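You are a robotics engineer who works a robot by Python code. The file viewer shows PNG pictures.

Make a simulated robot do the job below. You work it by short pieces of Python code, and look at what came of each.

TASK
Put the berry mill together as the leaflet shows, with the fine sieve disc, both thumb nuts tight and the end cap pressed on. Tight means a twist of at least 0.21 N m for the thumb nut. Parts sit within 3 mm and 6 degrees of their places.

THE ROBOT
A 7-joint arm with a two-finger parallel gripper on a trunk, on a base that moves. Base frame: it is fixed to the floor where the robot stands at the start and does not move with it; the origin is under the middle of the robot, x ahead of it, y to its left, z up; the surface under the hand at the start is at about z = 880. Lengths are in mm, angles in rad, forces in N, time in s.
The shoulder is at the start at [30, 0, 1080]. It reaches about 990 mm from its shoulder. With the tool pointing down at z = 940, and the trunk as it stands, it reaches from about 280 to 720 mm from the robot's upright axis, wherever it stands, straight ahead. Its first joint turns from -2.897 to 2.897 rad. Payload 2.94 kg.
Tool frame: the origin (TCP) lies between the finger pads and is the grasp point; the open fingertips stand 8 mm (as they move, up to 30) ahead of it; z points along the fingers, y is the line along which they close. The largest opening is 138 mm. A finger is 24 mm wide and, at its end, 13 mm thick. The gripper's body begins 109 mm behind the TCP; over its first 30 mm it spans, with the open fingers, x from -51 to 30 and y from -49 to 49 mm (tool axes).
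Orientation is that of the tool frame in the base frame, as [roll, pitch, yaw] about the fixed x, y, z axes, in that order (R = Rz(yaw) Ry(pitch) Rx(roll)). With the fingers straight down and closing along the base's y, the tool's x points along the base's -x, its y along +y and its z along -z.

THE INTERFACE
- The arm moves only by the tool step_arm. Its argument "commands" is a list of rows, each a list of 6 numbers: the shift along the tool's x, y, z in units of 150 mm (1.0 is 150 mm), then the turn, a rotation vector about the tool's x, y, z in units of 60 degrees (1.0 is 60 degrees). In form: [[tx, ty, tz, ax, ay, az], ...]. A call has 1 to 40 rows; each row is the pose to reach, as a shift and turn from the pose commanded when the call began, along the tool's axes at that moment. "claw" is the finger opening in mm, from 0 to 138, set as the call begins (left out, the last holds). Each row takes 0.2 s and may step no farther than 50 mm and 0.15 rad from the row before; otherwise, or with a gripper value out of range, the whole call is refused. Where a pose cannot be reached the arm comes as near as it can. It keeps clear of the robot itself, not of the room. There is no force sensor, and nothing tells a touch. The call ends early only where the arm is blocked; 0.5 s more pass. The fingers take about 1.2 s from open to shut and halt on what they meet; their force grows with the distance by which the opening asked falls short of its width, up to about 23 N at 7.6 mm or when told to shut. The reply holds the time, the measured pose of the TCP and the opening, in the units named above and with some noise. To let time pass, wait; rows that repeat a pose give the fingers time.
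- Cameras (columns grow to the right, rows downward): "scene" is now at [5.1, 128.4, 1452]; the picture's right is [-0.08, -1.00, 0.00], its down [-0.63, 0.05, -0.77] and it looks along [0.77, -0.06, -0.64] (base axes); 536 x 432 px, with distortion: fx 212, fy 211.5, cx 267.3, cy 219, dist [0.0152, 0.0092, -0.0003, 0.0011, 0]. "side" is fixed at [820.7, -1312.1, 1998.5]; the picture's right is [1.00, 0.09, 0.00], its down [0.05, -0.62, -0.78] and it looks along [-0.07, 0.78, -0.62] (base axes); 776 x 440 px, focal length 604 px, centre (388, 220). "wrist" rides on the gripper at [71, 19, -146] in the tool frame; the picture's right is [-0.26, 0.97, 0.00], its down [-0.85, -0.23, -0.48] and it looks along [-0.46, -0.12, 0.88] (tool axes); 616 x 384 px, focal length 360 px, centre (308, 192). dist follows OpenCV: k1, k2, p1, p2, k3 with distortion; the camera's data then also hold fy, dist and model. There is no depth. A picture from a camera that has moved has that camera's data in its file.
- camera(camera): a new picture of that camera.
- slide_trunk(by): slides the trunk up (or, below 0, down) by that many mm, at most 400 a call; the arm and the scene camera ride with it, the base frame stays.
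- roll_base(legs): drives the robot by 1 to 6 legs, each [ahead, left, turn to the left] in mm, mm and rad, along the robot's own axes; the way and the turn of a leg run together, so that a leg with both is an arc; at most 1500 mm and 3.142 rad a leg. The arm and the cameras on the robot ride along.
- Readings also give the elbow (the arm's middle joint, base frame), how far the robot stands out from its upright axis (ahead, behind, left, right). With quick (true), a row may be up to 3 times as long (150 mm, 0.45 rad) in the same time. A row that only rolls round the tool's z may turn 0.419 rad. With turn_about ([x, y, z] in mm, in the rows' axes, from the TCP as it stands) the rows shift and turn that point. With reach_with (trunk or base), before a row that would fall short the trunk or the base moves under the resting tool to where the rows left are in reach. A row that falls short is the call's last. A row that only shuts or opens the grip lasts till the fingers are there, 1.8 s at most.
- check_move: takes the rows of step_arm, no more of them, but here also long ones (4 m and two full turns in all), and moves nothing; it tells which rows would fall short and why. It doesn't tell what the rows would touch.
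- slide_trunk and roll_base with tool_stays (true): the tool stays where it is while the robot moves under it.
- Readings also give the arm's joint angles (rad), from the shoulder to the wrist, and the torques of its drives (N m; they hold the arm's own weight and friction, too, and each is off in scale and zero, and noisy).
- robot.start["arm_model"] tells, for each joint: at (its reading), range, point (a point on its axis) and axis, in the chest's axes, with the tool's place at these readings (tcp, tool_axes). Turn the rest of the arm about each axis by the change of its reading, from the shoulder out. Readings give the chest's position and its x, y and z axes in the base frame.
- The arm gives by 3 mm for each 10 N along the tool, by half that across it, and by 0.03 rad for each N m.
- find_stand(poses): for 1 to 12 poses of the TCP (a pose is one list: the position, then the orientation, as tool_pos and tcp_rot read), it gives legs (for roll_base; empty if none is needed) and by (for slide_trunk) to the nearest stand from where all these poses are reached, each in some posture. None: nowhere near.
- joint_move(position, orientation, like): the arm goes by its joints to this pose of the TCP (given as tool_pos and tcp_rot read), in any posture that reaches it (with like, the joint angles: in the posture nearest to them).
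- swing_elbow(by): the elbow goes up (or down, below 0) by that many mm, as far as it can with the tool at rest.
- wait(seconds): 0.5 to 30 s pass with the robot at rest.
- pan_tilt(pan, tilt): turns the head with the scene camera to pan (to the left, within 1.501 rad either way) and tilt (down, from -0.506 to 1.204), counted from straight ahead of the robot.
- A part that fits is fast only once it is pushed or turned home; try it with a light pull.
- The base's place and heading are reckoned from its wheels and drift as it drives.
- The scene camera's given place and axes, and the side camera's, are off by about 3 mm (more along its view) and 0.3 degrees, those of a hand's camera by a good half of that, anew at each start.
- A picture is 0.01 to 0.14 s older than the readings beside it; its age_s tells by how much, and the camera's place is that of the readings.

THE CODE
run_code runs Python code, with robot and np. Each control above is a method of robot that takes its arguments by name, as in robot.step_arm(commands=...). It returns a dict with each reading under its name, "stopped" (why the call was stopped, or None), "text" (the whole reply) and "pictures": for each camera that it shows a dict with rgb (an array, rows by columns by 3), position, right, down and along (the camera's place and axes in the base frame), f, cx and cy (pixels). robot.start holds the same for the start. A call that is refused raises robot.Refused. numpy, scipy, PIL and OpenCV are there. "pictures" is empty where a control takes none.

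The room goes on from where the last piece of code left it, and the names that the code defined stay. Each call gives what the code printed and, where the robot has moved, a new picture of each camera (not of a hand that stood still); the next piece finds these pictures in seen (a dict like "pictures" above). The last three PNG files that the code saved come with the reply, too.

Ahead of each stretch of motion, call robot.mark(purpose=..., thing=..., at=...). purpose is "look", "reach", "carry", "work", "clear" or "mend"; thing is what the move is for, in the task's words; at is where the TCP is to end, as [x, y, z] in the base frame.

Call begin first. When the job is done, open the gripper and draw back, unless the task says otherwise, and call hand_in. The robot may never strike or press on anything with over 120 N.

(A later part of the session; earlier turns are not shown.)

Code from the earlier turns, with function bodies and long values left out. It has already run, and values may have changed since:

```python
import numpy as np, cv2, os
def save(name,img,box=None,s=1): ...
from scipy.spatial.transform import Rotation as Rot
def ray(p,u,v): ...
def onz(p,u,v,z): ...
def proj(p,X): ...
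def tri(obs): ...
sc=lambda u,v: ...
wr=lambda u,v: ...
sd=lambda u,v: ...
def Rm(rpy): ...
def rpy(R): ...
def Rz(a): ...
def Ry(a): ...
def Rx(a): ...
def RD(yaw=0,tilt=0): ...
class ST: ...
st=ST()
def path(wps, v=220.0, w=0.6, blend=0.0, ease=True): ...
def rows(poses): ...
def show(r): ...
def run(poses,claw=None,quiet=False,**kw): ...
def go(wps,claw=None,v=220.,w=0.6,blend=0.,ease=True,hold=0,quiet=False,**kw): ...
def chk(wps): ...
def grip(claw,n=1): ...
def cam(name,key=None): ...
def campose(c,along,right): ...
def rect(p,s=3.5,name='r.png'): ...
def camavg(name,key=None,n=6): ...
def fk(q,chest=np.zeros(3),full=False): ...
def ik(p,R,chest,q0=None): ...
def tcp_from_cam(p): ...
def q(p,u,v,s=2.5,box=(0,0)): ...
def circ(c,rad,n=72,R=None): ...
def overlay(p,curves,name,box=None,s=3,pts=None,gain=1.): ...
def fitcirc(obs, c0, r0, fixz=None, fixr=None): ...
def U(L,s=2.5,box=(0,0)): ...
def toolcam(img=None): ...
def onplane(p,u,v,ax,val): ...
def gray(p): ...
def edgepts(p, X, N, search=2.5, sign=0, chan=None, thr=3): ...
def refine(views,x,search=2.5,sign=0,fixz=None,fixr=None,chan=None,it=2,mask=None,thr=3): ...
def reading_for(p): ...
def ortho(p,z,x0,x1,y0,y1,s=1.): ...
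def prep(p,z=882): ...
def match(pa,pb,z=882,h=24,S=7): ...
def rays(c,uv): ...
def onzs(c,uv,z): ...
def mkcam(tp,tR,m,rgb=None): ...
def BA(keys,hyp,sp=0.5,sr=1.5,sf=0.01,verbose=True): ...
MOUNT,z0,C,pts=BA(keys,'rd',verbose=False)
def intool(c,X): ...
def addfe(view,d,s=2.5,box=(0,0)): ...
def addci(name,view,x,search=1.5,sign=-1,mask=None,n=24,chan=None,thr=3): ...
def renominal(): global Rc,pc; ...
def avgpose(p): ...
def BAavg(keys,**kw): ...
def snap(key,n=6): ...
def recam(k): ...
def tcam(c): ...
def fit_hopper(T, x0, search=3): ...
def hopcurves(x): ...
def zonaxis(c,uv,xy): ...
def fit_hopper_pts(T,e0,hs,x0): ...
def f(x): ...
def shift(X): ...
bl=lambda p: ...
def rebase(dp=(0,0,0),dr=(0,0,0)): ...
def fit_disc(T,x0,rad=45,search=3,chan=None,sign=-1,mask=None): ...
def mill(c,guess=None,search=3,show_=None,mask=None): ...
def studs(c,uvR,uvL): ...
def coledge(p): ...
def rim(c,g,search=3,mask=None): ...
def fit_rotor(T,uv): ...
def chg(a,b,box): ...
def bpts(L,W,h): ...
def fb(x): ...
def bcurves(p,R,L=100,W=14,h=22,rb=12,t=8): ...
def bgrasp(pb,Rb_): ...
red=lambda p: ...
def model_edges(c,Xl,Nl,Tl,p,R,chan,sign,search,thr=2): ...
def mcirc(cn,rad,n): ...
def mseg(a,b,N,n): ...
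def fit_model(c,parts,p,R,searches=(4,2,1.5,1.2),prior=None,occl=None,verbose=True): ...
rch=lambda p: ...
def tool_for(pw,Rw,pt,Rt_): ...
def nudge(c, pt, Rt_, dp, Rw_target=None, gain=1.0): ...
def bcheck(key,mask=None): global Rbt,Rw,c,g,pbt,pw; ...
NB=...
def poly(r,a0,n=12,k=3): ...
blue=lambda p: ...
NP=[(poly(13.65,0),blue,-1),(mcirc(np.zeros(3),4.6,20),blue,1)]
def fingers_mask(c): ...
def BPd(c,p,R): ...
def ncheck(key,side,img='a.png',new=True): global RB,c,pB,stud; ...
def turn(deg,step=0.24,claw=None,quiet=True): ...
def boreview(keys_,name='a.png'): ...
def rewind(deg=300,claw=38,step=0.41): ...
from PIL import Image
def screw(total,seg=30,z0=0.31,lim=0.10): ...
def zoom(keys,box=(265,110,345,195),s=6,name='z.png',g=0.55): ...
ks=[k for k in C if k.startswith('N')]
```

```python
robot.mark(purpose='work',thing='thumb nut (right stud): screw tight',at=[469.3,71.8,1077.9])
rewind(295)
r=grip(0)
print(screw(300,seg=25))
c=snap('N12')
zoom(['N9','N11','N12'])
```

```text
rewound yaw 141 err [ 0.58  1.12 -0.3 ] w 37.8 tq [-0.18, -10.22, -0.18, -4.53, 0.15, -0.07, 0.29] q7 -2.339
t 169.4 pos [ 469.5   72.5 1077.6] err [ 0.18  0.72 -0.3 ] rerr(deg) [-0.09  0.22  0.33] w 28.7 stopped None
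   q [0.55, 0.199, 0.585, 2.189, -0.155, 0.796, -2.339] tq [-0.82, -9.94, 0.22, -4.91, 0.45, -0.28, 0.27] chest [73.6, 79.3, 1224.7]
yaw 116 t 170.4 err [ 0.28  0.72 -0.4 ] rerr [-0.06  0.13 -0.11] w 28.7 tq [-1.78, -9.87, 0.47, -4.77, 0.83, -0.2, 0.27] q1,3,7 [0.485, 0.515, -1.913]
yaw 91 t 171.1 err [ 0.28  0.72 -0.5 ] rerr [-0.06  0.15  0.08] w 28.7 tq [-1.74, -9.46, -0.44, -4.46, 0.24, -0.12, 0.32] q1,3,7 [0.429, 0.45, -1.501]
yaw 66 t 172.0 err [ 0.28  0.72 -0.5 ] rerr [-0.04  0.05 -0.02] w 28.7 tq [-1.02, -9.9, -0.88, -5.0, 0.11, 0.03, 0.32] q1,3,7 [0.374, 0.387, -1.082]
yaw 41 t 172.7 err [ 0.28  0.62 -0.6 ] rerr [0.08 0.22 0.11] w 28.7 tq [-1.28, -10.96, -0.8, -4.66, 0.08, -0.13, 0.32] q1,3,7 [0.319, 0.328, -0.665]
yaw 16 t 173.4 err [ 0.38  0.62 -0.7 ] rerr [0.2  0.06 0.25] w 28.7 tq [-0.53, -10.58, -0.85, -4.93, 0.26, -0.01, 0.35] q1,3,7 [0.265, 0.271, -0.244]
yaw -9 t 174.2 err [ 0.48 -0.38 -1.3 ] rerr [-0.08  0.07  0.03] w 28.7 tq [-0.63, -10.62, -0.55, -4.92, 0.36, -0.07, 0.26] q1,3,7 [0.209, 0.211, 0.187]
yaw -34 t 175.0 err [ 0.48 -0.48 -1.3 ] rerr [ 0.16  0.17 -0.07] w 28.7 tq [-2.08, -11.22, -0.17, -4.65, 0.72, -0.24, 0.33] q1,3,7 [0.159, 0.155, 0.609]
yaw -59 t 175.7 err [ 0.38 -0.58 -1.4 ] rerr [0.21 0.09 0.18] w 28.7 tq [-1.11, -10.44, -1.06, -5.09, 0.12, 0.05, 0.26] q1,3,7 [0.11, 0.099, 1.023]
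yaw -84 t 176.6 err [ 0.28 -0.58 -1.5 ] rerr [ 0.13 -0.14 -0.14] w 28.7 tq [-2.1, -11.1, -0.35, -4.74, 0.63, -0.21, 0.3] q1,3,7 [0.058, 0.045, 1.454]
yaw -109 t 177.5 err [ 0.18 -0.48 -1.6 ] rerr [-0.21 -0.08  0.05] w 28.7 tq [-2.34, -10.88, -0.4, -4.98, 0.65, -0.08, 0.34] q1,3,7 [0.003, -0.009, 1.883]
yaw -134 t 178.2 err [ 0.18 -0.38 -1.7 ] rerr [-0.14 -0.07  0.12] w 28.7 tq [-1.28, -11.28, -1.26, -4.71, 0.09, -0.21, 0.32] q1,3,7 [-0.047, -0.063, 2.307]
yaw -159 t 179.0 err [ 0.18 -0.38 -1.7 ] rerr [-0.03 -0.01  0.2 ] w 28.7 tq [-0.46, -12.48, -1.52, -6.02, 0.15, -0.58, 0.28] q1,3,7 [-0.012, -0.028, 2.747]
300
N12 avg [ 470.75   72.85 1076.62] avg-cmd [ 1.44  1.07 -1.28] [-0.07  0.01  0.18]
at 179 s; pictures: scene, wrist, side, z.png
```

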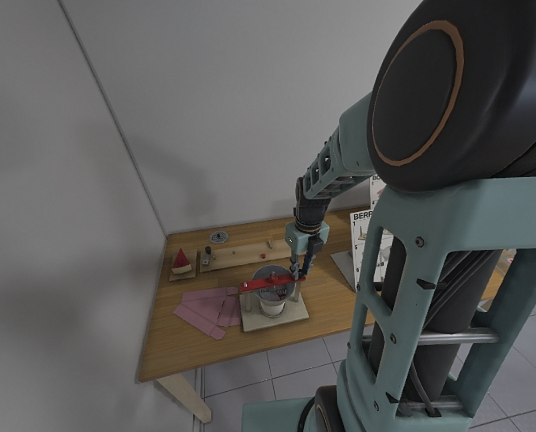

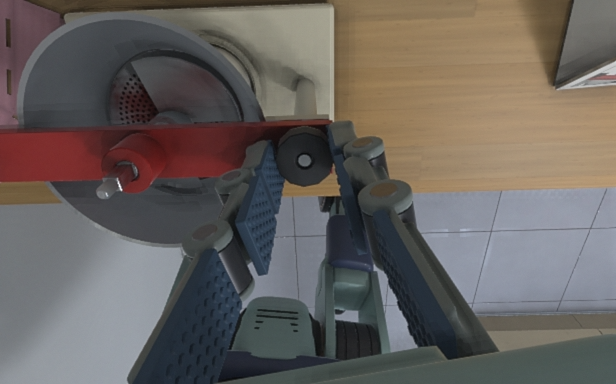

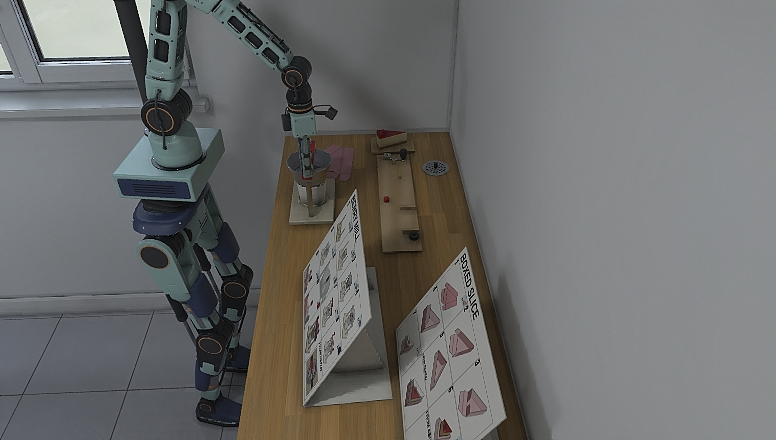

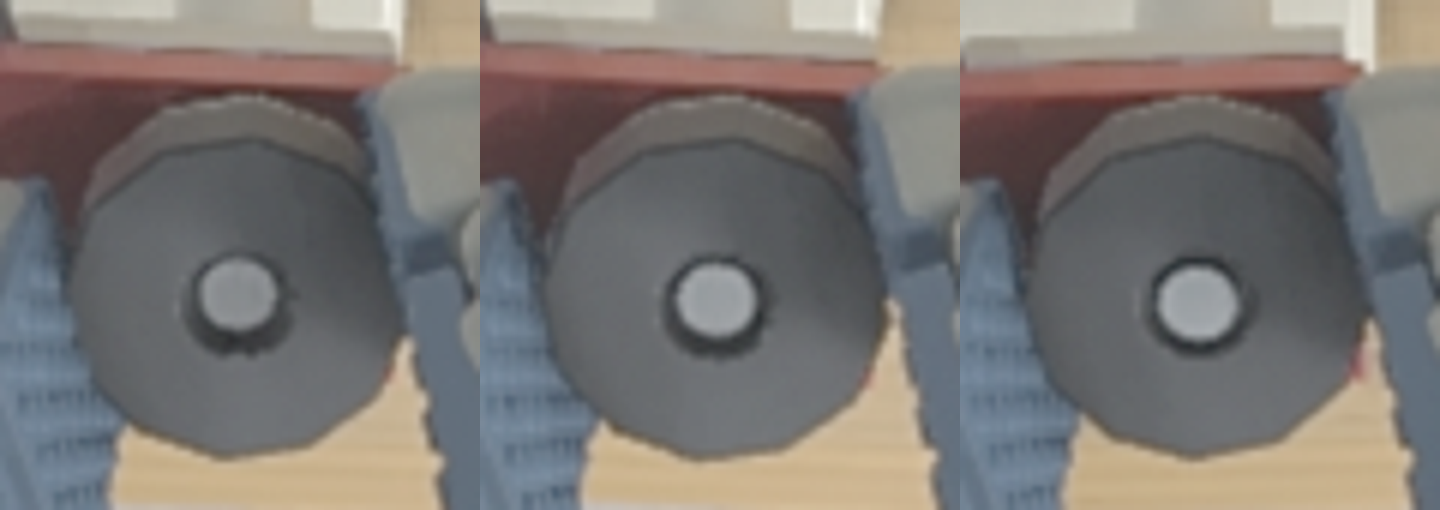

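```python
robot.mark(purpose='work',thing='thumb nut (right stud): screw tight',at=[469.3,71.8,1077.9])
rewind(300)
r=grip(0)
print(screw(300,seg=20))
c=snap('N13')
zoom(['N11','N12','N13'])
```

```text
rewound yaw 141 err [ 0.18  0.92 -0.5 ] w 38.3 tq [-1.03, -9.41, -0.23, -4.8, -0.03, -0.04, 0.3] q7 -2.323
t 183.0 pos [ 469.7   72.4 1078.2] err [0.38 0.62 0.3 ] rerr(deg) [-0.19  0.    0.33] w 27.6 stopped None
   q [0.579, 0.202, 0.618, 2.192, -0.168, 0.792, -2.325] tq [-0.89, -9.3, -0.19, -4.77, 0.07, 0.07, 0.33] chest [74.2, 80.8, 1223.5]
yaw 121 t 183.8 err [0.38 0.52 0.2 ] rerr [-0.08  0.13  0.21] w 27.6 tq [0.02, -10.59, -1.38, -5.43, -0.4, 0.16, 0.33] q1,3,7 [0.531, 0.562, -1.997]
yaw 101 t 185.0 err [0.48 0.52 0.2 ] rerr [0.01 0.27 0.22] w 27.6 tq [-0.02, -12.53, -0.2, -6.11, 0.06, 0.03, 0.24] q1,3,7 [0.483, 0.508, -1.665]
yaw 81 t 185.8 err [0.38 0.62 0.2 ] rerr [ 0.05 -0.04 -0.06] w 27.6 tq [-0.93, -12.65, -0.41, -6.34, 0.15, -0.28, 0.31] q1,3,7 [0.436, 0.457, -1.328]
yaw 61 t 186.7 err [0.48 0.62 0.1 ] rerr [-0.12  0.03  0.05] w 27.6 tq [-1.2, -12.16, -0.66, -6.75, 0.1, -0.19, 0.34] q1,3,7 [0.391, 0.407, -0.99]
yaw 41 t 187.8 err [0.58 0.62 0.1 ] rerr [-0.03 -0.02  0.23] w 27.6 tq [-0.51, -12.34, -0.43, -6.64, -0.01, -0.2, 0.27] q1,3,7 [0.347, 0.36, -0.654]
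yaw 21 t 188.6 err [0.58 0.52 0.  ] rerr [ 0.06  0.09 -0.05] w 27.6 tq [-0.73, -12.95, -0.52, -6.63, 0.44, -0.18, 0.28] q1,3,7 [0.304, 0.312, -0.314]
yaw 1 t 189.3 err [0.68 0.42 0.  ] rerr [-0.04  0.29  0.07] w 27.6 tq [-1.0, -12.83, -1.09, -6.79, 0.06, -0.15, 0.39] q1,3,7 [0.262, 0.265, 0.019]
yaw -19 t 190.0 err [0.68 0.42 0.  ] rerr [0.18 0.24 0.23] w 27.6 tq [-1.14, -13.52, -0.99, -7.41, 0.15, -0.11, 0.41] q1,3,7 [0.222, 0.222, 0.353]
yaw -39 t 190.7 err [ 0.58  0.42 -0.1 ] rerr [0.05 0.03 0.35] w 27.6 tq [-1.11, -13.75, -1.05, -6.81, 0.3, -0.36, 0.41] q1,3,7 [0.18, 0.178, 0.693]
yaw -59 t 191.4 err [ 0.48  0.32 -0.1 ] rerr [ 0.05 -0.08  0.41] w 27.6 tq [-1.95, -12.89, -0.53, -6.96, 0.65, -0.32, 0.47] q1,3,7 [0.138, 0.134, 1.031]
torque rise
200
N13 avg [ 469.66   72.35 1077.42] avg-cmd [ 0.35  0.57 -0.48] [ 0.01 -0.06  0.47]
at 191 s; pictures: scene, wrist, side, z.png
```

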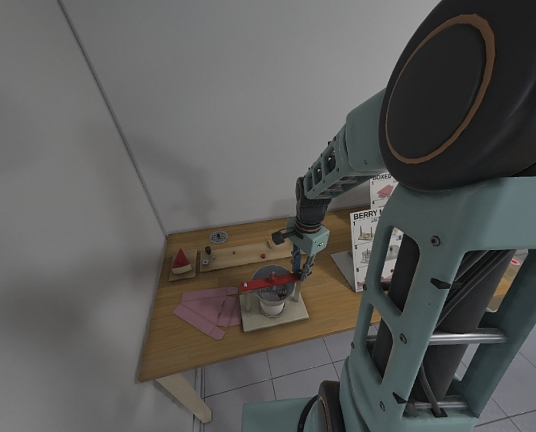

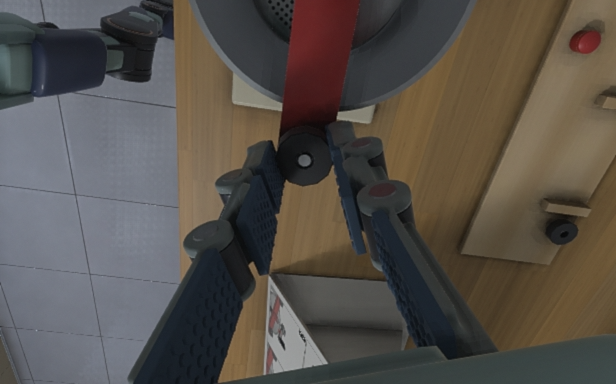

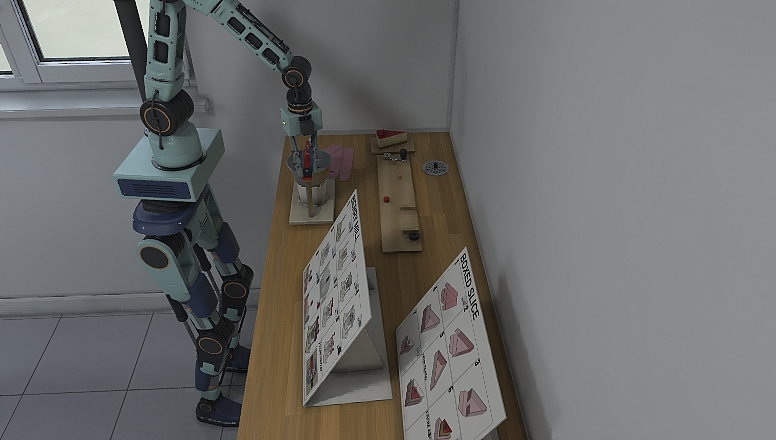

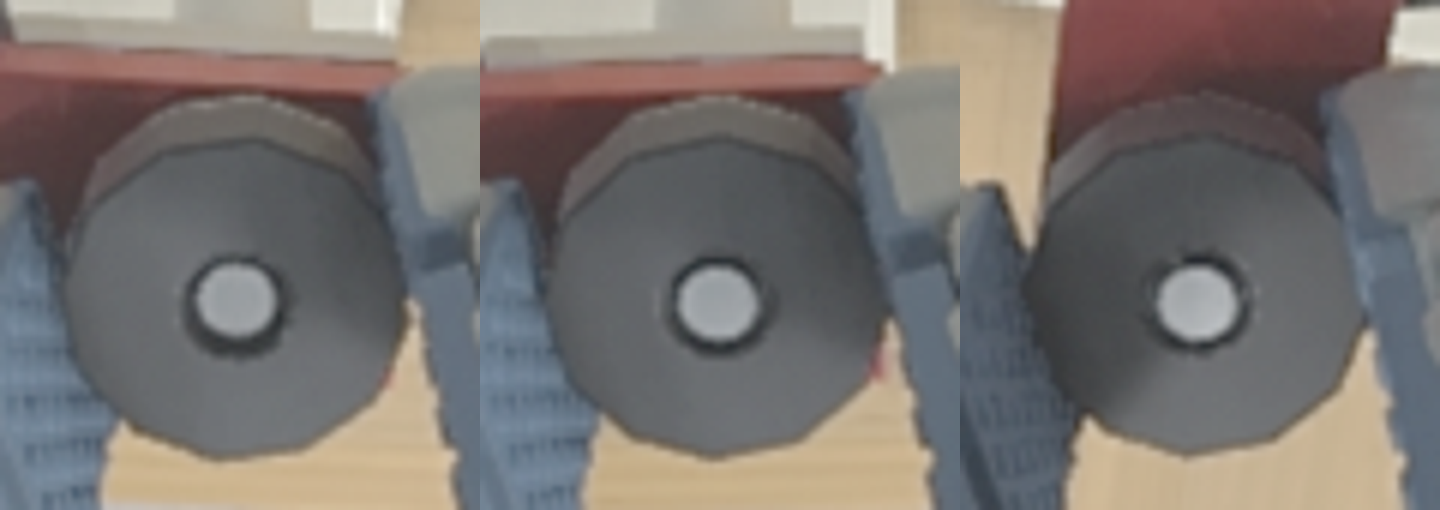

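```python
def tq7(n=8):
    v=[];e=[]
    for i in range(n):
        r=robot.camera(camera='side')
        if 'joint torques' not in r: return None
        v.append(r['joint torques'][6]); e.append(np.degrees(Rot.from_matrix(Rm(r['tcp_rot'])@st.R.T).as_rotvec())[2])
    print('tq7',np.mean(v).round(3),'+-',(np.std(v)/np.sqrt(n)).round(3),'lag',np.mean(e).round(2),'w',r['width'],'t',r['t'])
    return np.mean(v)
print(tq7())
z=[r['joint torques'][6] for p,R,r in st.log[:-6]]; print('zero',np.mean(z),np.std(z),len(z))
```

```text
None
zero 0.3008256880733945 0.026891847281557815 109
at 191 s; pictures: none, as the robot has not moved
```

```python
print(screw(90,seg=15,z0=0.30,lim=0.31))
c=snap('N14')
print(rim(c,[458,156.8,1037.8],4))
t=tcam(c); fit_model(t,NP,[-0.3,0.1,18],np.diag([1,-1,-1])@Rz(0),(3,2,1.5,1.2),prior=[9,9,1,.2,.2,30])
t=tcam(C['N13']); fit_model(t,NP,[-0.3,0.1,18],np.diag([1,-1,-1])@Rz(0),(3,2,1.5,1.2),prior=[9,9,1,.2,.2,30])
zoom(['N12','N13','N14'])
```

```text
yaw -74 t 192.0 err [ 0.48  0.42 -0.1 ] rerr [-0.19  0.04  0.57] w 27.6 tq [-2.05, -12.94, -0.6, -7.0, 0.75, -0.28, 0.51] q1,3,7 [0.106, 0.101, 1.288]
yaw -89 t 192.7 err [ 0.48  0.42 -0.2 ] rerr [-0.12  0.2   0.39] w 27.6 tq [-0.82, -13.01, -1.34, -6.7, 0.38, -0.3, 0.54] q1,3,7 [0.077, 0.068, 1.546]
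yaw -104 t 193.2 err [ 0.48  0.42 -0.2 ] rerr [-0.06  0.23  0.78] w 27.6 tq [-0.52, -13.92, -1.54, -7.33, 0.6, -0.2, 0.55] q1,3,7 [0.047, 0.037, 1.791]
yaw -119 t 193.8 err [ 0.38  0.42 -0.1 ] rerr [-0.16  0.19  0.36] w 27.6 tq [-0.78, -14.39, -1.83, -7.46, 0.29, -0.37, 0.57] q1,3,7 [0.016, 0.005, 2.054]
yaw -134 t 194.4 err [0.48 0.52 0.2 ] rerr [-0.23  0.34  0.7 ] w 27.6 tq [-0.5, -12.95, -1.61, -7.02, 0.37, -0.4, 0.52] q1,3,7 [-0.012, -0.026, 2.304]
yaw -149 t 195.5 err [0.08 0.52 0.5 ] rerr [-0.    0.07  0.46] w 28.7 tq [-1.05, -11.23, -1.29, -4.12, 0.13, 0.08, 0.43] q1,3,7 [-0.042, -0.059, 2.56]
90
N14 avg [ 470.04   72.9  1078.02] avg-cmd [0.72 1.12 0.12] [0.02 0.06 0.44]
rim [ 457.67  157.06 1037.16] 0.18 [26]
[ 457.67  157.06 1037.16]
fit p [-1.87  0.02 20.72] euler [179.97   0.02   0.15] [23, 9] mad 0.29
fit p [-0.32 -0.05 18.38] euler [180.     0.01   3.88] [14, 8] mad 0.11
at 196 s; pictures: scene, wrist, side, z.png
```

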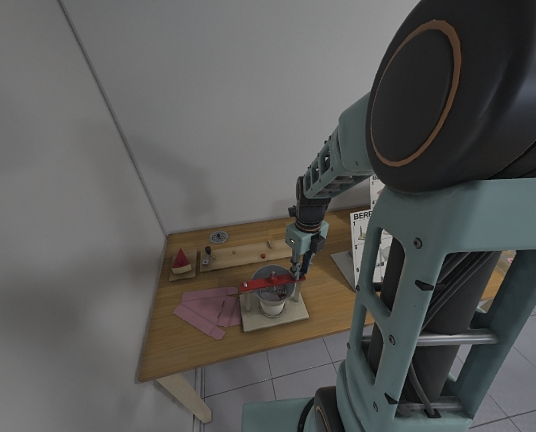

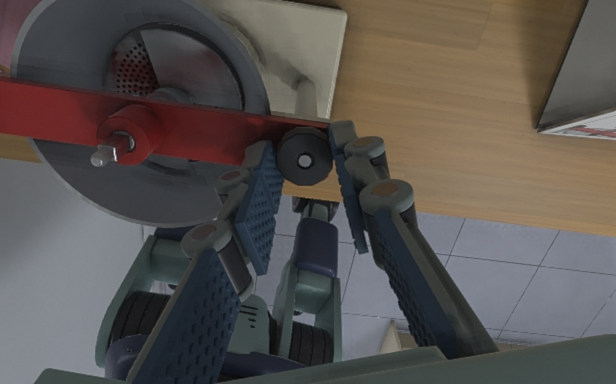

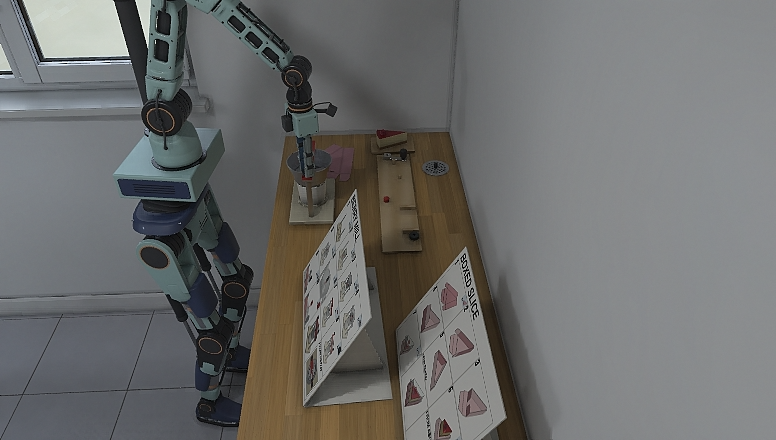

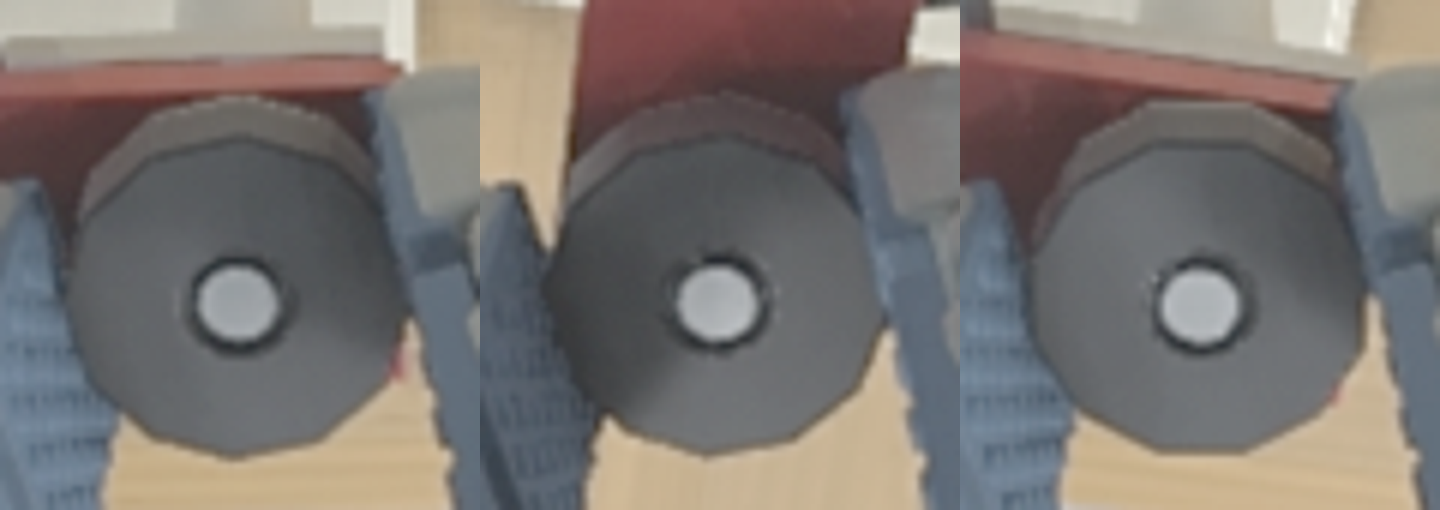

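```python
t=tcam(C['N14'])
for a0 in (5,10,15,20,25):
    fit_model(t,NP,[-0.5,0.1,18.5],np.diag([1,-1,-1])@Rz(a0),(2,1.5,1.2),prior=[9,9,.5,.2,.2,30])
for k in ['N12','N13']:
    for a0 in (-5,5): fit_model(tcam(C[k]),NP,[-0.5,0.1,18.5],np.diag([1,-1,-1])@Rz(a0),(2,1.5,1.2),prior=[9,9,.5,.2,.2,30])
```

```text
fit p [-1.67  0.04 20.38] euler [179.95   0.05 -14.28] [25, 9] mad 0.11
fit p [-1.69  0.04 20.42] euler [179.95   0.06 -14.45] [25, 9] mad 0.11
fit p [-1.67  0.05 20.36] euler [179.95   0.06 -14.49] [25, 8] mad 0.13
fit p [-1.67  0.06 20.35] euler [179.95   0.06 -14.61] [25, 9] mad 0.14
fit p [-1.6   0.08 20.2 ] euler [179.96   0.06 -14.02] [23, 8] mad 0.15
fit p [-1.09  0.05 18.89] euler [179.98   0.05   1.09] [15, 7] mad 0.13
fit p [-1.13  0.05 18.97] euler [179.98   0.04   0.64] [15, 7] mad 0.13
fit p [-0.45 -0.03 18.63] euler [-180.      0.01    3.86] [15, 8] mad 0.13
fit p [-3.72 -0.75 25.13] euler [-179.98    0.01    2.79] [13, 7] mad 0.1
at 196 s; pictures: none, as the robot has not moved
```

```python
robot.mark(purpose='work',thing='thumb nut (right stud): last nip',at=[469.5,72.0,1076.6])
p1=np.array([469.5,72.0,1076.6])
ps=[(st.p.copy(),st.R.copy())]+[(st.p+(p1-st.p)*(i+1)/6,st.R@Rz(-44.4*(i+1)/6)) for i in range(6)]
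r=run(ps,38); st.yaw+=44.4
r=grip(0)
w0=r['width']
for i in range(5):
    r=turn(10)
    if r['joint torques'][6]-0.31>0.36 or r['width']>w0+0.5: break
c=snap('N15')
for a0 in (-5,5,15): fit_model(tcam(c),NP,[-0.5,0.1,17.5],np.diag([1,-1,-1])@Rz(a0),(2,1.5,1.2),prior=[9,9,.5,.2,.2,30])
zoom(['N13','N14','N15'])
```

```text
t 198.4 pos [ 468.8   71.8 1075.9] err [-0.7 -0.2 -0.7] rerr(deg) [-0.08 -0.07  0.  ] w 37.9 stopped None
   q [0.031, 0.168, 0.019, 2.196, -0.005, 0.777, 1.812] tq [-0.69, -10.57, -1.28, -4.57, 0.08, -0.1, 0.32] chest [74.8, 79.9, 1224.9]
t 199.2 pos [ 469.1   71.7 1075.8] err [-0.4 -0.3 -0.8] rerr(deg) [-0.08 -0.07  0.  ] w 28.8 stopped None
   q [0.031, 0.168, 0.019, 2.196, -0.005, 0.777, 1.812] tq [-0.84, -10.41, -1.06, -4.63, 0.06, 0.12, 0.33] chest [74.9, 79.8, 1224.9]
yaw -114.6 t 200.2 err [-0.3 -0.2 -0.7] rerr [-0.09 -0.19  0.26] w 28.4 tq [-0.3, -11.27, -1.51, -5.39, 0.11, 0.11, 0.36] q1,3,7 [0.01, -0.002, 1.977]
yaw -124.6 t 200.8 err [-0.3 -0.4 -0.4] rerr [-0.09  0.17  0.06] w 27.2 tq [-1.08, -12.08, -1.56, -5.41, 0.16, -0.11, 0.3] q1,3,7 [-0.009, -0.024, 2.149]
yaw -134.6 t 201.4 err [-0.2 -0.7 -0.9] rerr [ 0.06 -0.02  0.84] w 27.2 tq [-0.12, -12.01, -2.09, -5.21, 0.41, -0.04, 0.61] q1,3,7 [-0.026, -0.044, 2.3]
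yaw -144.6 t 201.9 err [-0.1 -0.8 -0.9] rerr [0.17 0.12 0.93] w 27.2 tq [-0.89, -11.52, -1.65, -5.68, 0.48, -0.01, 0.67] q1,3,7 [-0.047, -0.066, 2.47]
N15 avg [ 470.17   72.31 1075.99] avg-cmd [ 0.67  0.31 -0.61] [0.07 0.14 0.93]
fit p [-1.66  0.12 18.76] euler [179.98   0.05   5.54] [22, 15] mad 0.12
fit p [-1.48  0.1  18.3 ] euler [179.97   0.06   5.94] [21, 14] mad 0.16
fit p [-1.58  0.11 18.55] euler [179.95   0.04 -23.69] [23, 14] mad 0.17
at 202 s; pictures: scene, wrist, side, z.png
```

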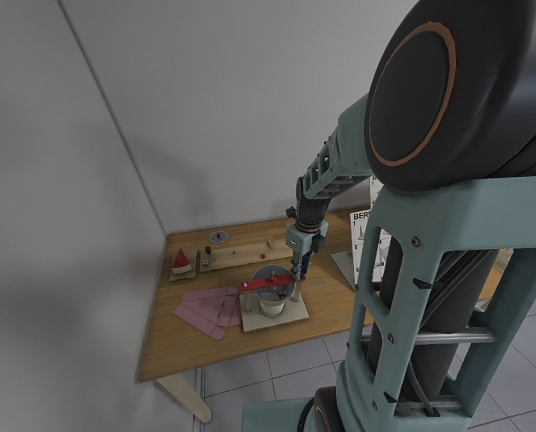

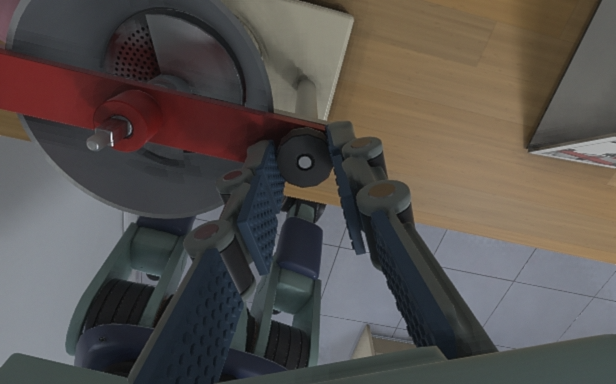

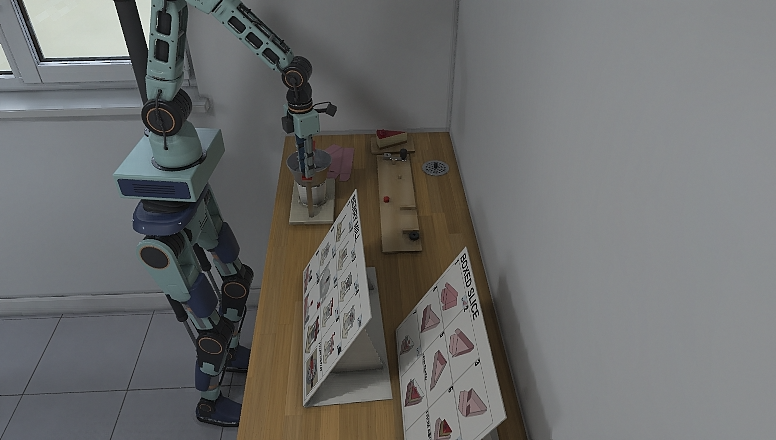

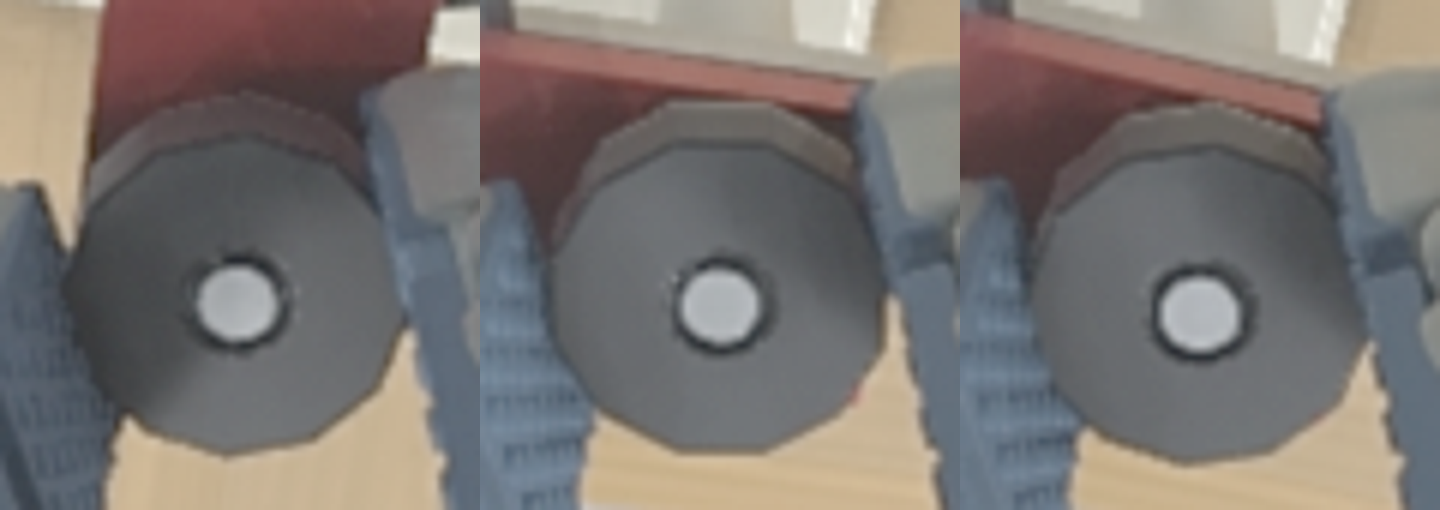

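```python
for p,R,r in st.log:
    if 135<r['t']<147: print(r['t'],p.round(1),np.round(np.degrees(rpy(R@RD(0,0).T)),1),r['width'])
for k in ['H3','H4','H5','H6','H7','H8','N0','N1','N2']:
    print(k,C[k]['rd'][0].round(1),np.round(np.degrees(rpy(C[k]['rd'][1]@RD(0,0).T)),1))
```

```text
135.7 [737.3  -1.8 950. ] [ 0.  0. 27.] 38.5
137.0 [737.8  -2.2 922.3] [ 0.   0.  23.5] 38.5
137.5 [737.8  -2.2 922.3] [ 0.   0.  23.5] 27.5
138.8 [737.8  -2.2 950.3] [ 0.   0.  23.5] 27.5
143.0 [ 470.6   72.3 1095.2] [  0.   0. 158.] 27.5
144.3 [ 469.8   71.6 1085.2] [  0.   0. 158.] 27.5
145.2 [ 469.5   71.8 1081.2] [  0.   0. 158.] 27.5
146.0 [ 469.3   71.8 1078.7] [  0.   0. 158.] 27.3
H3 [ 464.4  156.3 1136.3] [ 0.5 14.1  8. ]
H4 [ 463.   158.2 1104.9] [-0.1 14.2  7.3]
H5 [ 464.8  156.8 1106.4] [-0.1 14.1  7.3]
H6 [ 463.5  156.5 1093.7] [-0.1 14.1  7.3]
H7 [ 464.5  156.9 1079. ] [-0.1 14.2  7.4]
H8 [ 481.6  145.5 1142.6] [-0.   5.9 12.1]
N0 [738.1  -0.1 949.8] [ 0.  -0.1 27.3]
N1 [738.5  -1.4 921.9] [ 0.3 -0.  23.6]
N2 [738.2  -1.3 950.3] [ 0.2 -0.  23.6]
at 202 s; pictures: none, as the robot has not moved
```

```python
robot.mark(purpose='clear',thing='thumb nut (right stud)',at=[472,71,1105])
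y0=st.yaw
wp=[(st.p+[1,0,26],RD(y0)),([520,60,1115],RD(y0+35)),([650,30,1085],RD(y0+125)),([765,5,985],RD(65)),([777.0,2.2,950],RD(79))]
chk(wp)
```

```text
would fall short: row 4, 5 (row 4: joint 7 at its end (1 is at the shoulder); short by 46.0 mm and 1.449 rad; another posture of the arm reaches the last pose; with reach_with the robot looks for a place from which the rows are in reach)
at 202 s; pictures: scene, wrist, side
```

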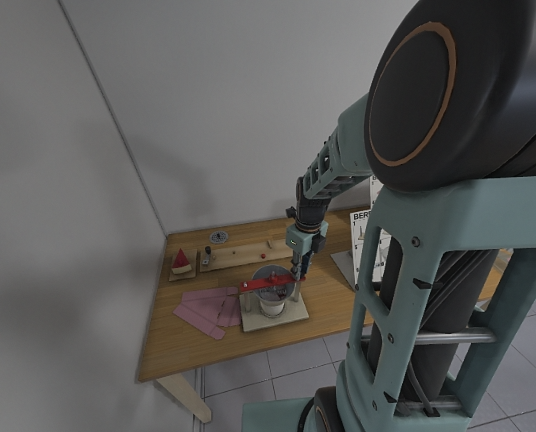

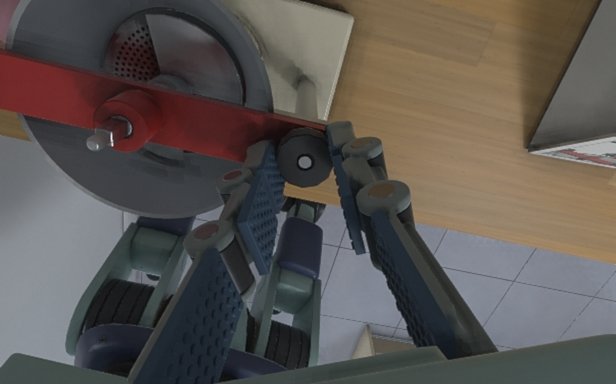

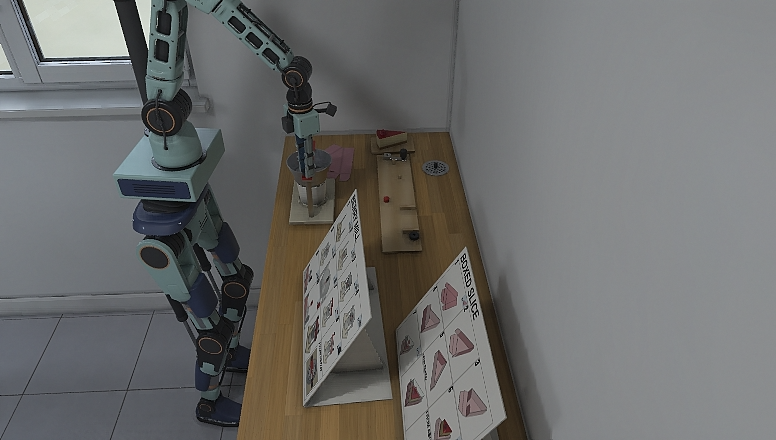

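```python
ps=path(wp,[90,220,220,220,120],0.68,0.3)
print(len(ps)); t_=robot.check_move(commands=rows(ps[:40]))['text']; print(t_)
if 'short' not in t_:
    r=run([(st.p.copy(),st.R.copy())],38)
    robot.mark(purpose='reach',thing='second thumb nut',at=[777,2.2,922.3])
    r=run(ps); st.yaw=79
    c=snap('M0')
    pn,Rn=fit_model(c,NP,NB,Rz(22.7),(4,2,1.5,1.2),prior=[9,9,.2,.2,.2,9])
    print('nut in tool',intool(c,pn))
    overlay(c,[circ(pn,13.65,24),circ(pn,4.6,12)],'a.png',(230,40,400,200),5,gain=1.4)
```

```text
32
would fall short: row 26, 27, 28, 29, 30, 31, 32 (row 26: joint 7 at its end (1 is at the shoulder); short by 5.0 mm and 1.885 rad; another posture of the arm reaches the last pose; with reach_with the robot looks for a place from which the rows are in reach)
at 202 s; pictures: scene, wrist, side
```

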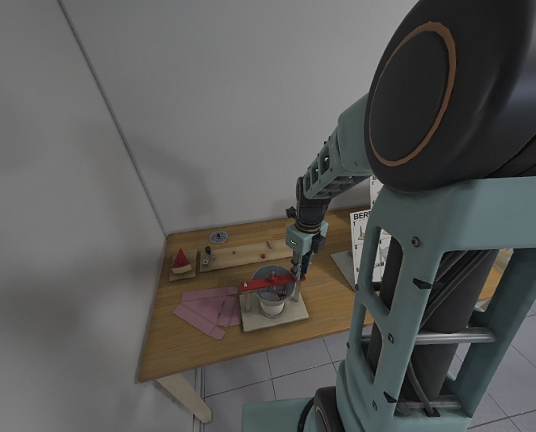

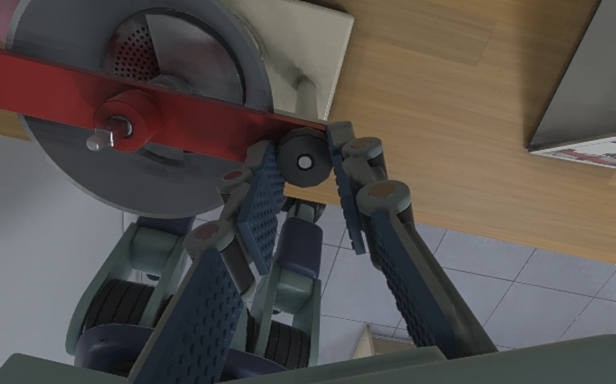

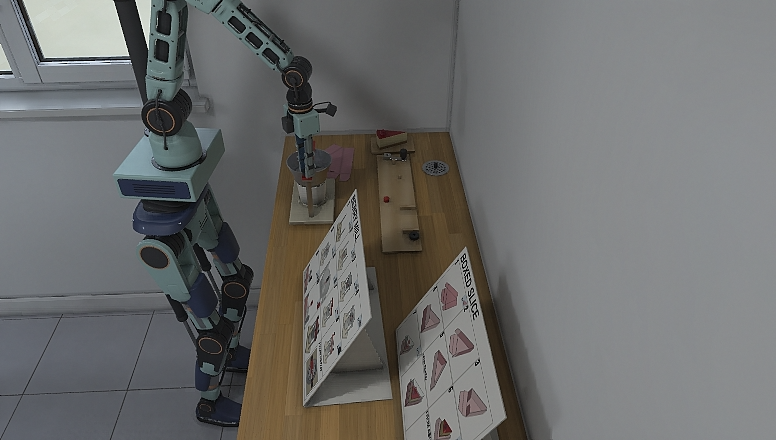

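```python
rows0=rows
def rows(L):
    out=np.array(rows0(L),float); prev=np.zeros(3)
    for a in out:
        v=a[3:]*np.pi/3; n=np.linalg.norm(v)
        if n>1e-6:
            alt=v*(1-2*np.pi/n)
            if np.linalg.norm(alt-prev)<np.linalg.norm(v-prev): v=alt
        a[3:]=v/(np.pi/3); prev=v
    return out.tolist()
print(np.array(rows(ps))[22:28].round(3))
t_=robot.check_move(commands=rows(ps[:40]))['text']; print(t_)
```

```text
[[ 1.04  1.17  0.22 -0.   -0.   -2.67]
 [ 1.09  1.22  0.28 -0.   -0.   -2.8 ]
 [ 1.13  1.27  0.34 -0.   -0.   -2.92]
 [ 1.18  1.32  0.4  -0.   -0.   -3.05]
 [ 1.23  1.38  0.46 -0.   -0.   -3.18]
 [ 1.28  1.43  0.53 -0.   -0.   -3.31]]
every row is in reach
at 202 s; pictures: scene, wrist, side
```

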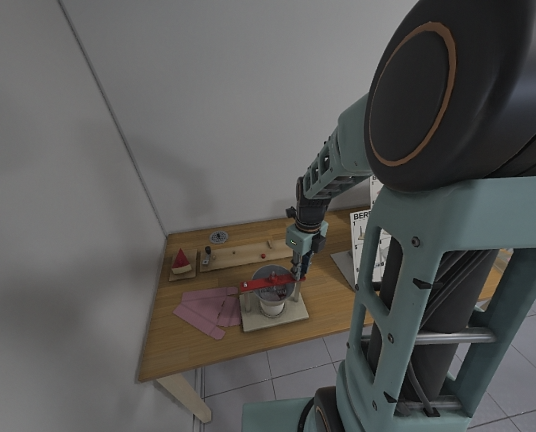

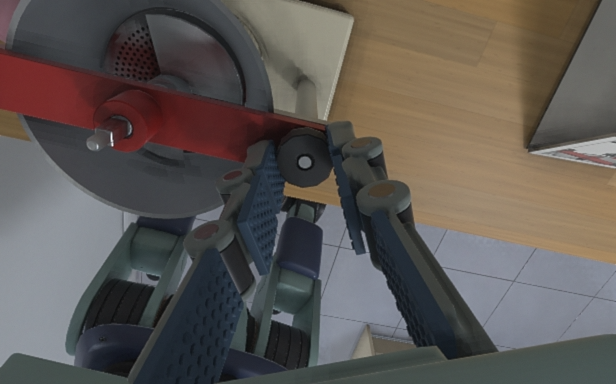

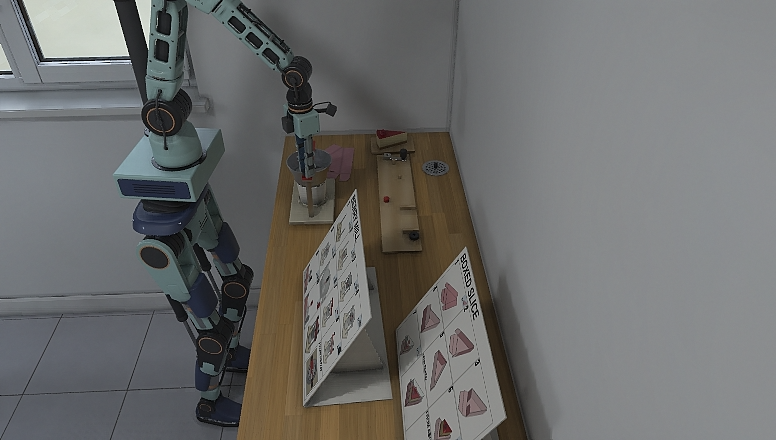

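```python
robot.mark(purpose='clear',thing='thumb nut (right stud)',at=[472,71,1105])
r=run([(st.p.copy(),st.R.copy())],38)
robot.mark(purpose='reach',thing='second thumb nut',at=[777,2.2,922.3])
r=run(ps); st.yaw=79
c=snap('M0')
pn,Rn=fit_model(c,NP,NB,Rz(22.7),(4,2,1.5,1.2),prior=[9,9,.2,.2,.2,9])
print('nut in tool',intool(c,pn))
overlay(c,[circ(pn,13.65,24),circ(pn,4.6,12)],'a.png',(230,40,400,200),5,gain=1.4)
```

```text
t 203.1 pos [ 469.6   71.2 1075.7] err [ 0.1 -0.8 -0.9] rerr(deg) [0.09 0.13 0.24] w 38.2 stopped None
   q [-0.047, 0.173, -0.068, 2.19, 0.019, 0.782, 2.48] tq [-0.62, -10.71, -1.33, -4.67, 0.1, -0.12, 0.28] chest [74.8, 79.9, 1224.9]
t 210.0 pos [775.3   2.6 948.6] err [-1.7  0.4 -1.4] rerr(deg) [0.08 0.14 0.16] w 38.2 stopped None
   q [0.321, 1.218, 0.557, 0.843, -0.56, 1.199, -1.272] tq [-0.08, -24.26, 2.47, -4.93, -0.04, -0.1, 0.29] chest [74.7, 79.9, 1225.1]
M0 avg [776.19   2.51 949.23] avg-cmd [-0.81  0.31 -0.77] [0.09 0.11 0.18]
fit p [777.08   2.82 903.97] euler [ 0.09 -0.07 22.41] [29, 20] mad 0.25
nut in tool [-0.42 -0.92 45.25]
at 210 s; pictures: scene, wrist, side, a.png
```

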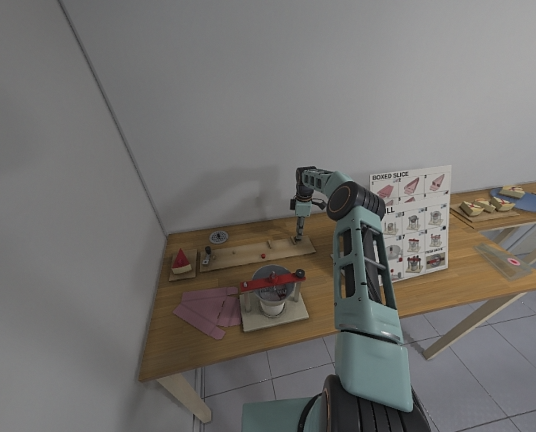

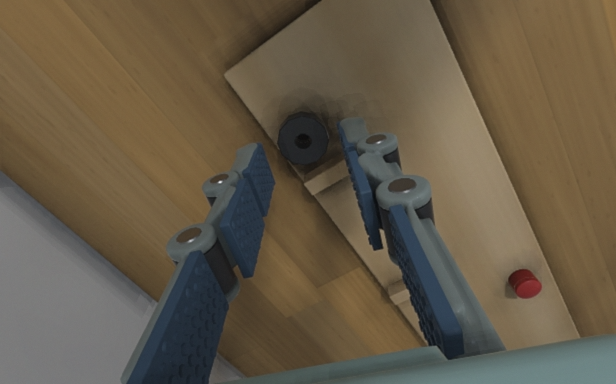

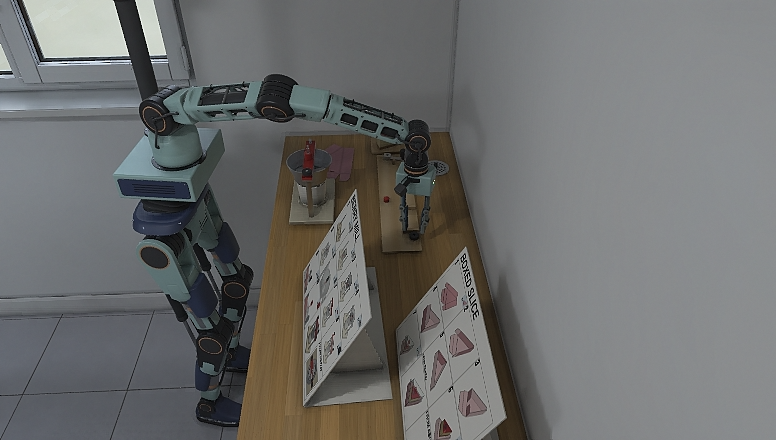

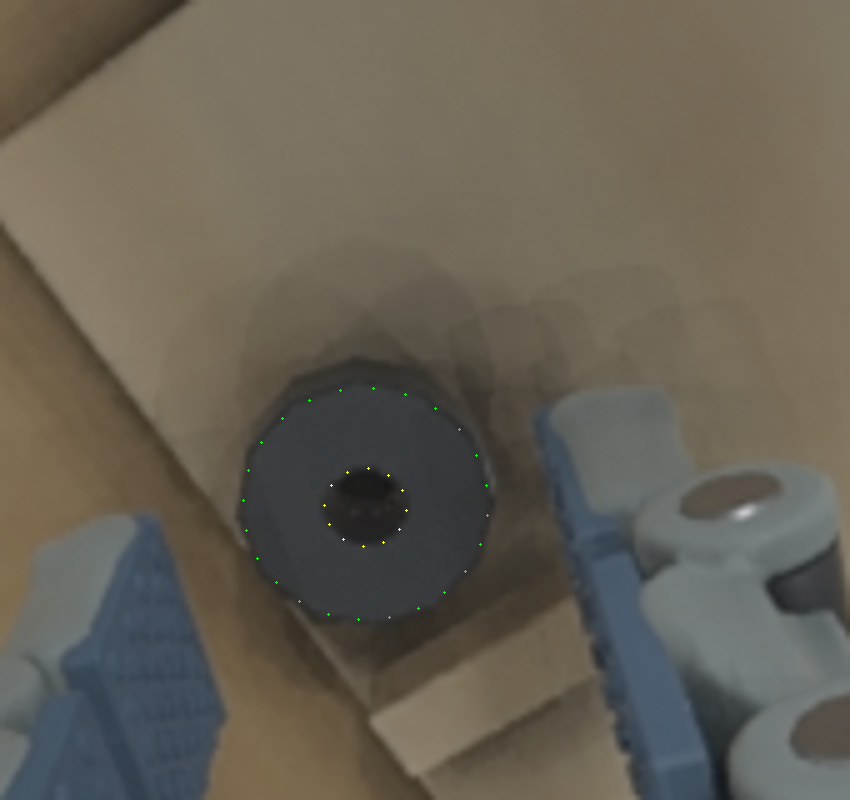

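```python
for uv in [(304,183.6),(344.6,159.6),(312.5,195)]:
    for z in (900,906):
        X=onz(c,*uv,z); print(uv,z,X.round(1),intool(c,X).round(1))
```

```text
(304, 183.6) 900 [789.2  28.8 900. ] [-28.2  -7.9  49.2]
(304, 183.6) 906 [787.8  26.1 906. ] [-25.3  -7.1  43.2]
(344.6, 159.6) 900 [760.9  25.2 900. ] [-19.3  19.2  49.3]
(344.6, 159.6) 906 [760.3  22.6 906. ] [-16.7  19.2  43.3]
(312.5, 195) 900 [788.   38.2 900. ] [-37.2  -5.   49.3]
(312.5, 195) 906 [786.6  35.2 906. ] [-34.   -4.2  43.3]
at 210 s; pictures: none, as the robot has not moved
```

```python
robot.mark(purpose='reach',thing='second thumb nut',at=[777.5,2.4,922.3])
tp=c['rd'][0]
tgt=np.array([pn[0],pn[1]-0.3,921.8])+0.6*(st.p-tp)
print(tgt)
r=go([(tgt,RD(82))],claw=35,v=45); st.yaw=82
c=snap('M1'); pn1,_=fit_model(c,NP,pn,Rz(22.7),(3,2,1.5,1.2),prior=[9,9,.2,.2,.2,9]); print(intool(c,pn1))
d=intool(c,pn1)
if abs(d[0])<1.5 and abs(d[1])<2 and 16.5<d[2]<19.5:
    r=grip(0)
    robot.mark(purpose='carry',thing='second thumb nut',at=[446.7,240.7,1081])
    r=go([(st.p+[0,0,28],None)],v=50)
    c=snap('M2')
    for a0 in (-5,5,15): fit_model(tcam(c),NP,[-0.5,0.1,17.7],np.diag([1,-1,-1])@Rz(a0),(3,2,1.5,1.2),prior=[9,9,.5,.2,.2,30])
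zoom(['N2','M1','M2'] if 'M2' in C else ['N1','M1'])
```

```text
[777.57   2.33 922.26]
t 211.4 pos [777.    4.4 921. ] err [-0.57  2.07 -1.26] rerr(deg) [-0.02  0.27 -0.26] w 35.2 stopped None
   q [0.312, 1.269, 0.552, 0.817, -0.572, 1.175, -1.321] tq [0.11, -24.32, 2.28, -4.71, 0.03, -0.11, 0.3] chest [74.7, 79.9, 1225.1]
M1 avg [778.62   3.43 921.71] avg-cmd [ 1.05  1.1  -0.55] [ 0.07  0.19 -0.19]
fit p [777.65   3.55 904.05] euler [ 0.12 -0.02 22.62] [23, 11] mad 0.11
[ 0.03  0.92 17.67]
t 211.9 pos [776.9   4.1 920.9] err [-0.67  1.77 -1.36] rerr(deg) [0.03 0.2  0.2 ] w 27.8 stopped None
   q [0.314, 1.269, 0.552, 0.817, -0.574, 1.175, -1.33] tq [-0.3, -23.82, 2.31, -5.05, 0.06, -0.01, 0.28] chest [74.8, 79.9, 1225.1]
t 213.2 pos [777.6   3.6 949.7] err [ 0.03  1.27 -0.56] rerr(deg) [0.03 0.2  0.2 ] w 27.8 stopped None
   q [0.316, 1.225, 0.559, 0.822, -0.56, 1.211, -1.332] tq [-1.13, -23.36, 2.25, -5.28, 0.11, 0.03, 0.27] chest [74.8, 79.9, 1225.0]
M2 avg [777.95   3.69 950.24] avg-cmd [ 0.38  1.36 -0.03] [0.05 0.21 0.3 ]
fit p [-0.08  0.29 17.85] euler [-179.95   -0.01    1.95] [14, 11] mad 0.11
fit p [-0.09  0.29 17.87] euler [-179.95   -0.01    2.32] [14, 11] mad 0.1
fit p [ 0.01  0.33 17.61] euler [-179.95   -0.01  -25.43] [13, 12] mad 0.1
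at 213 s; pictures: scene, wrist, side, z.png
```

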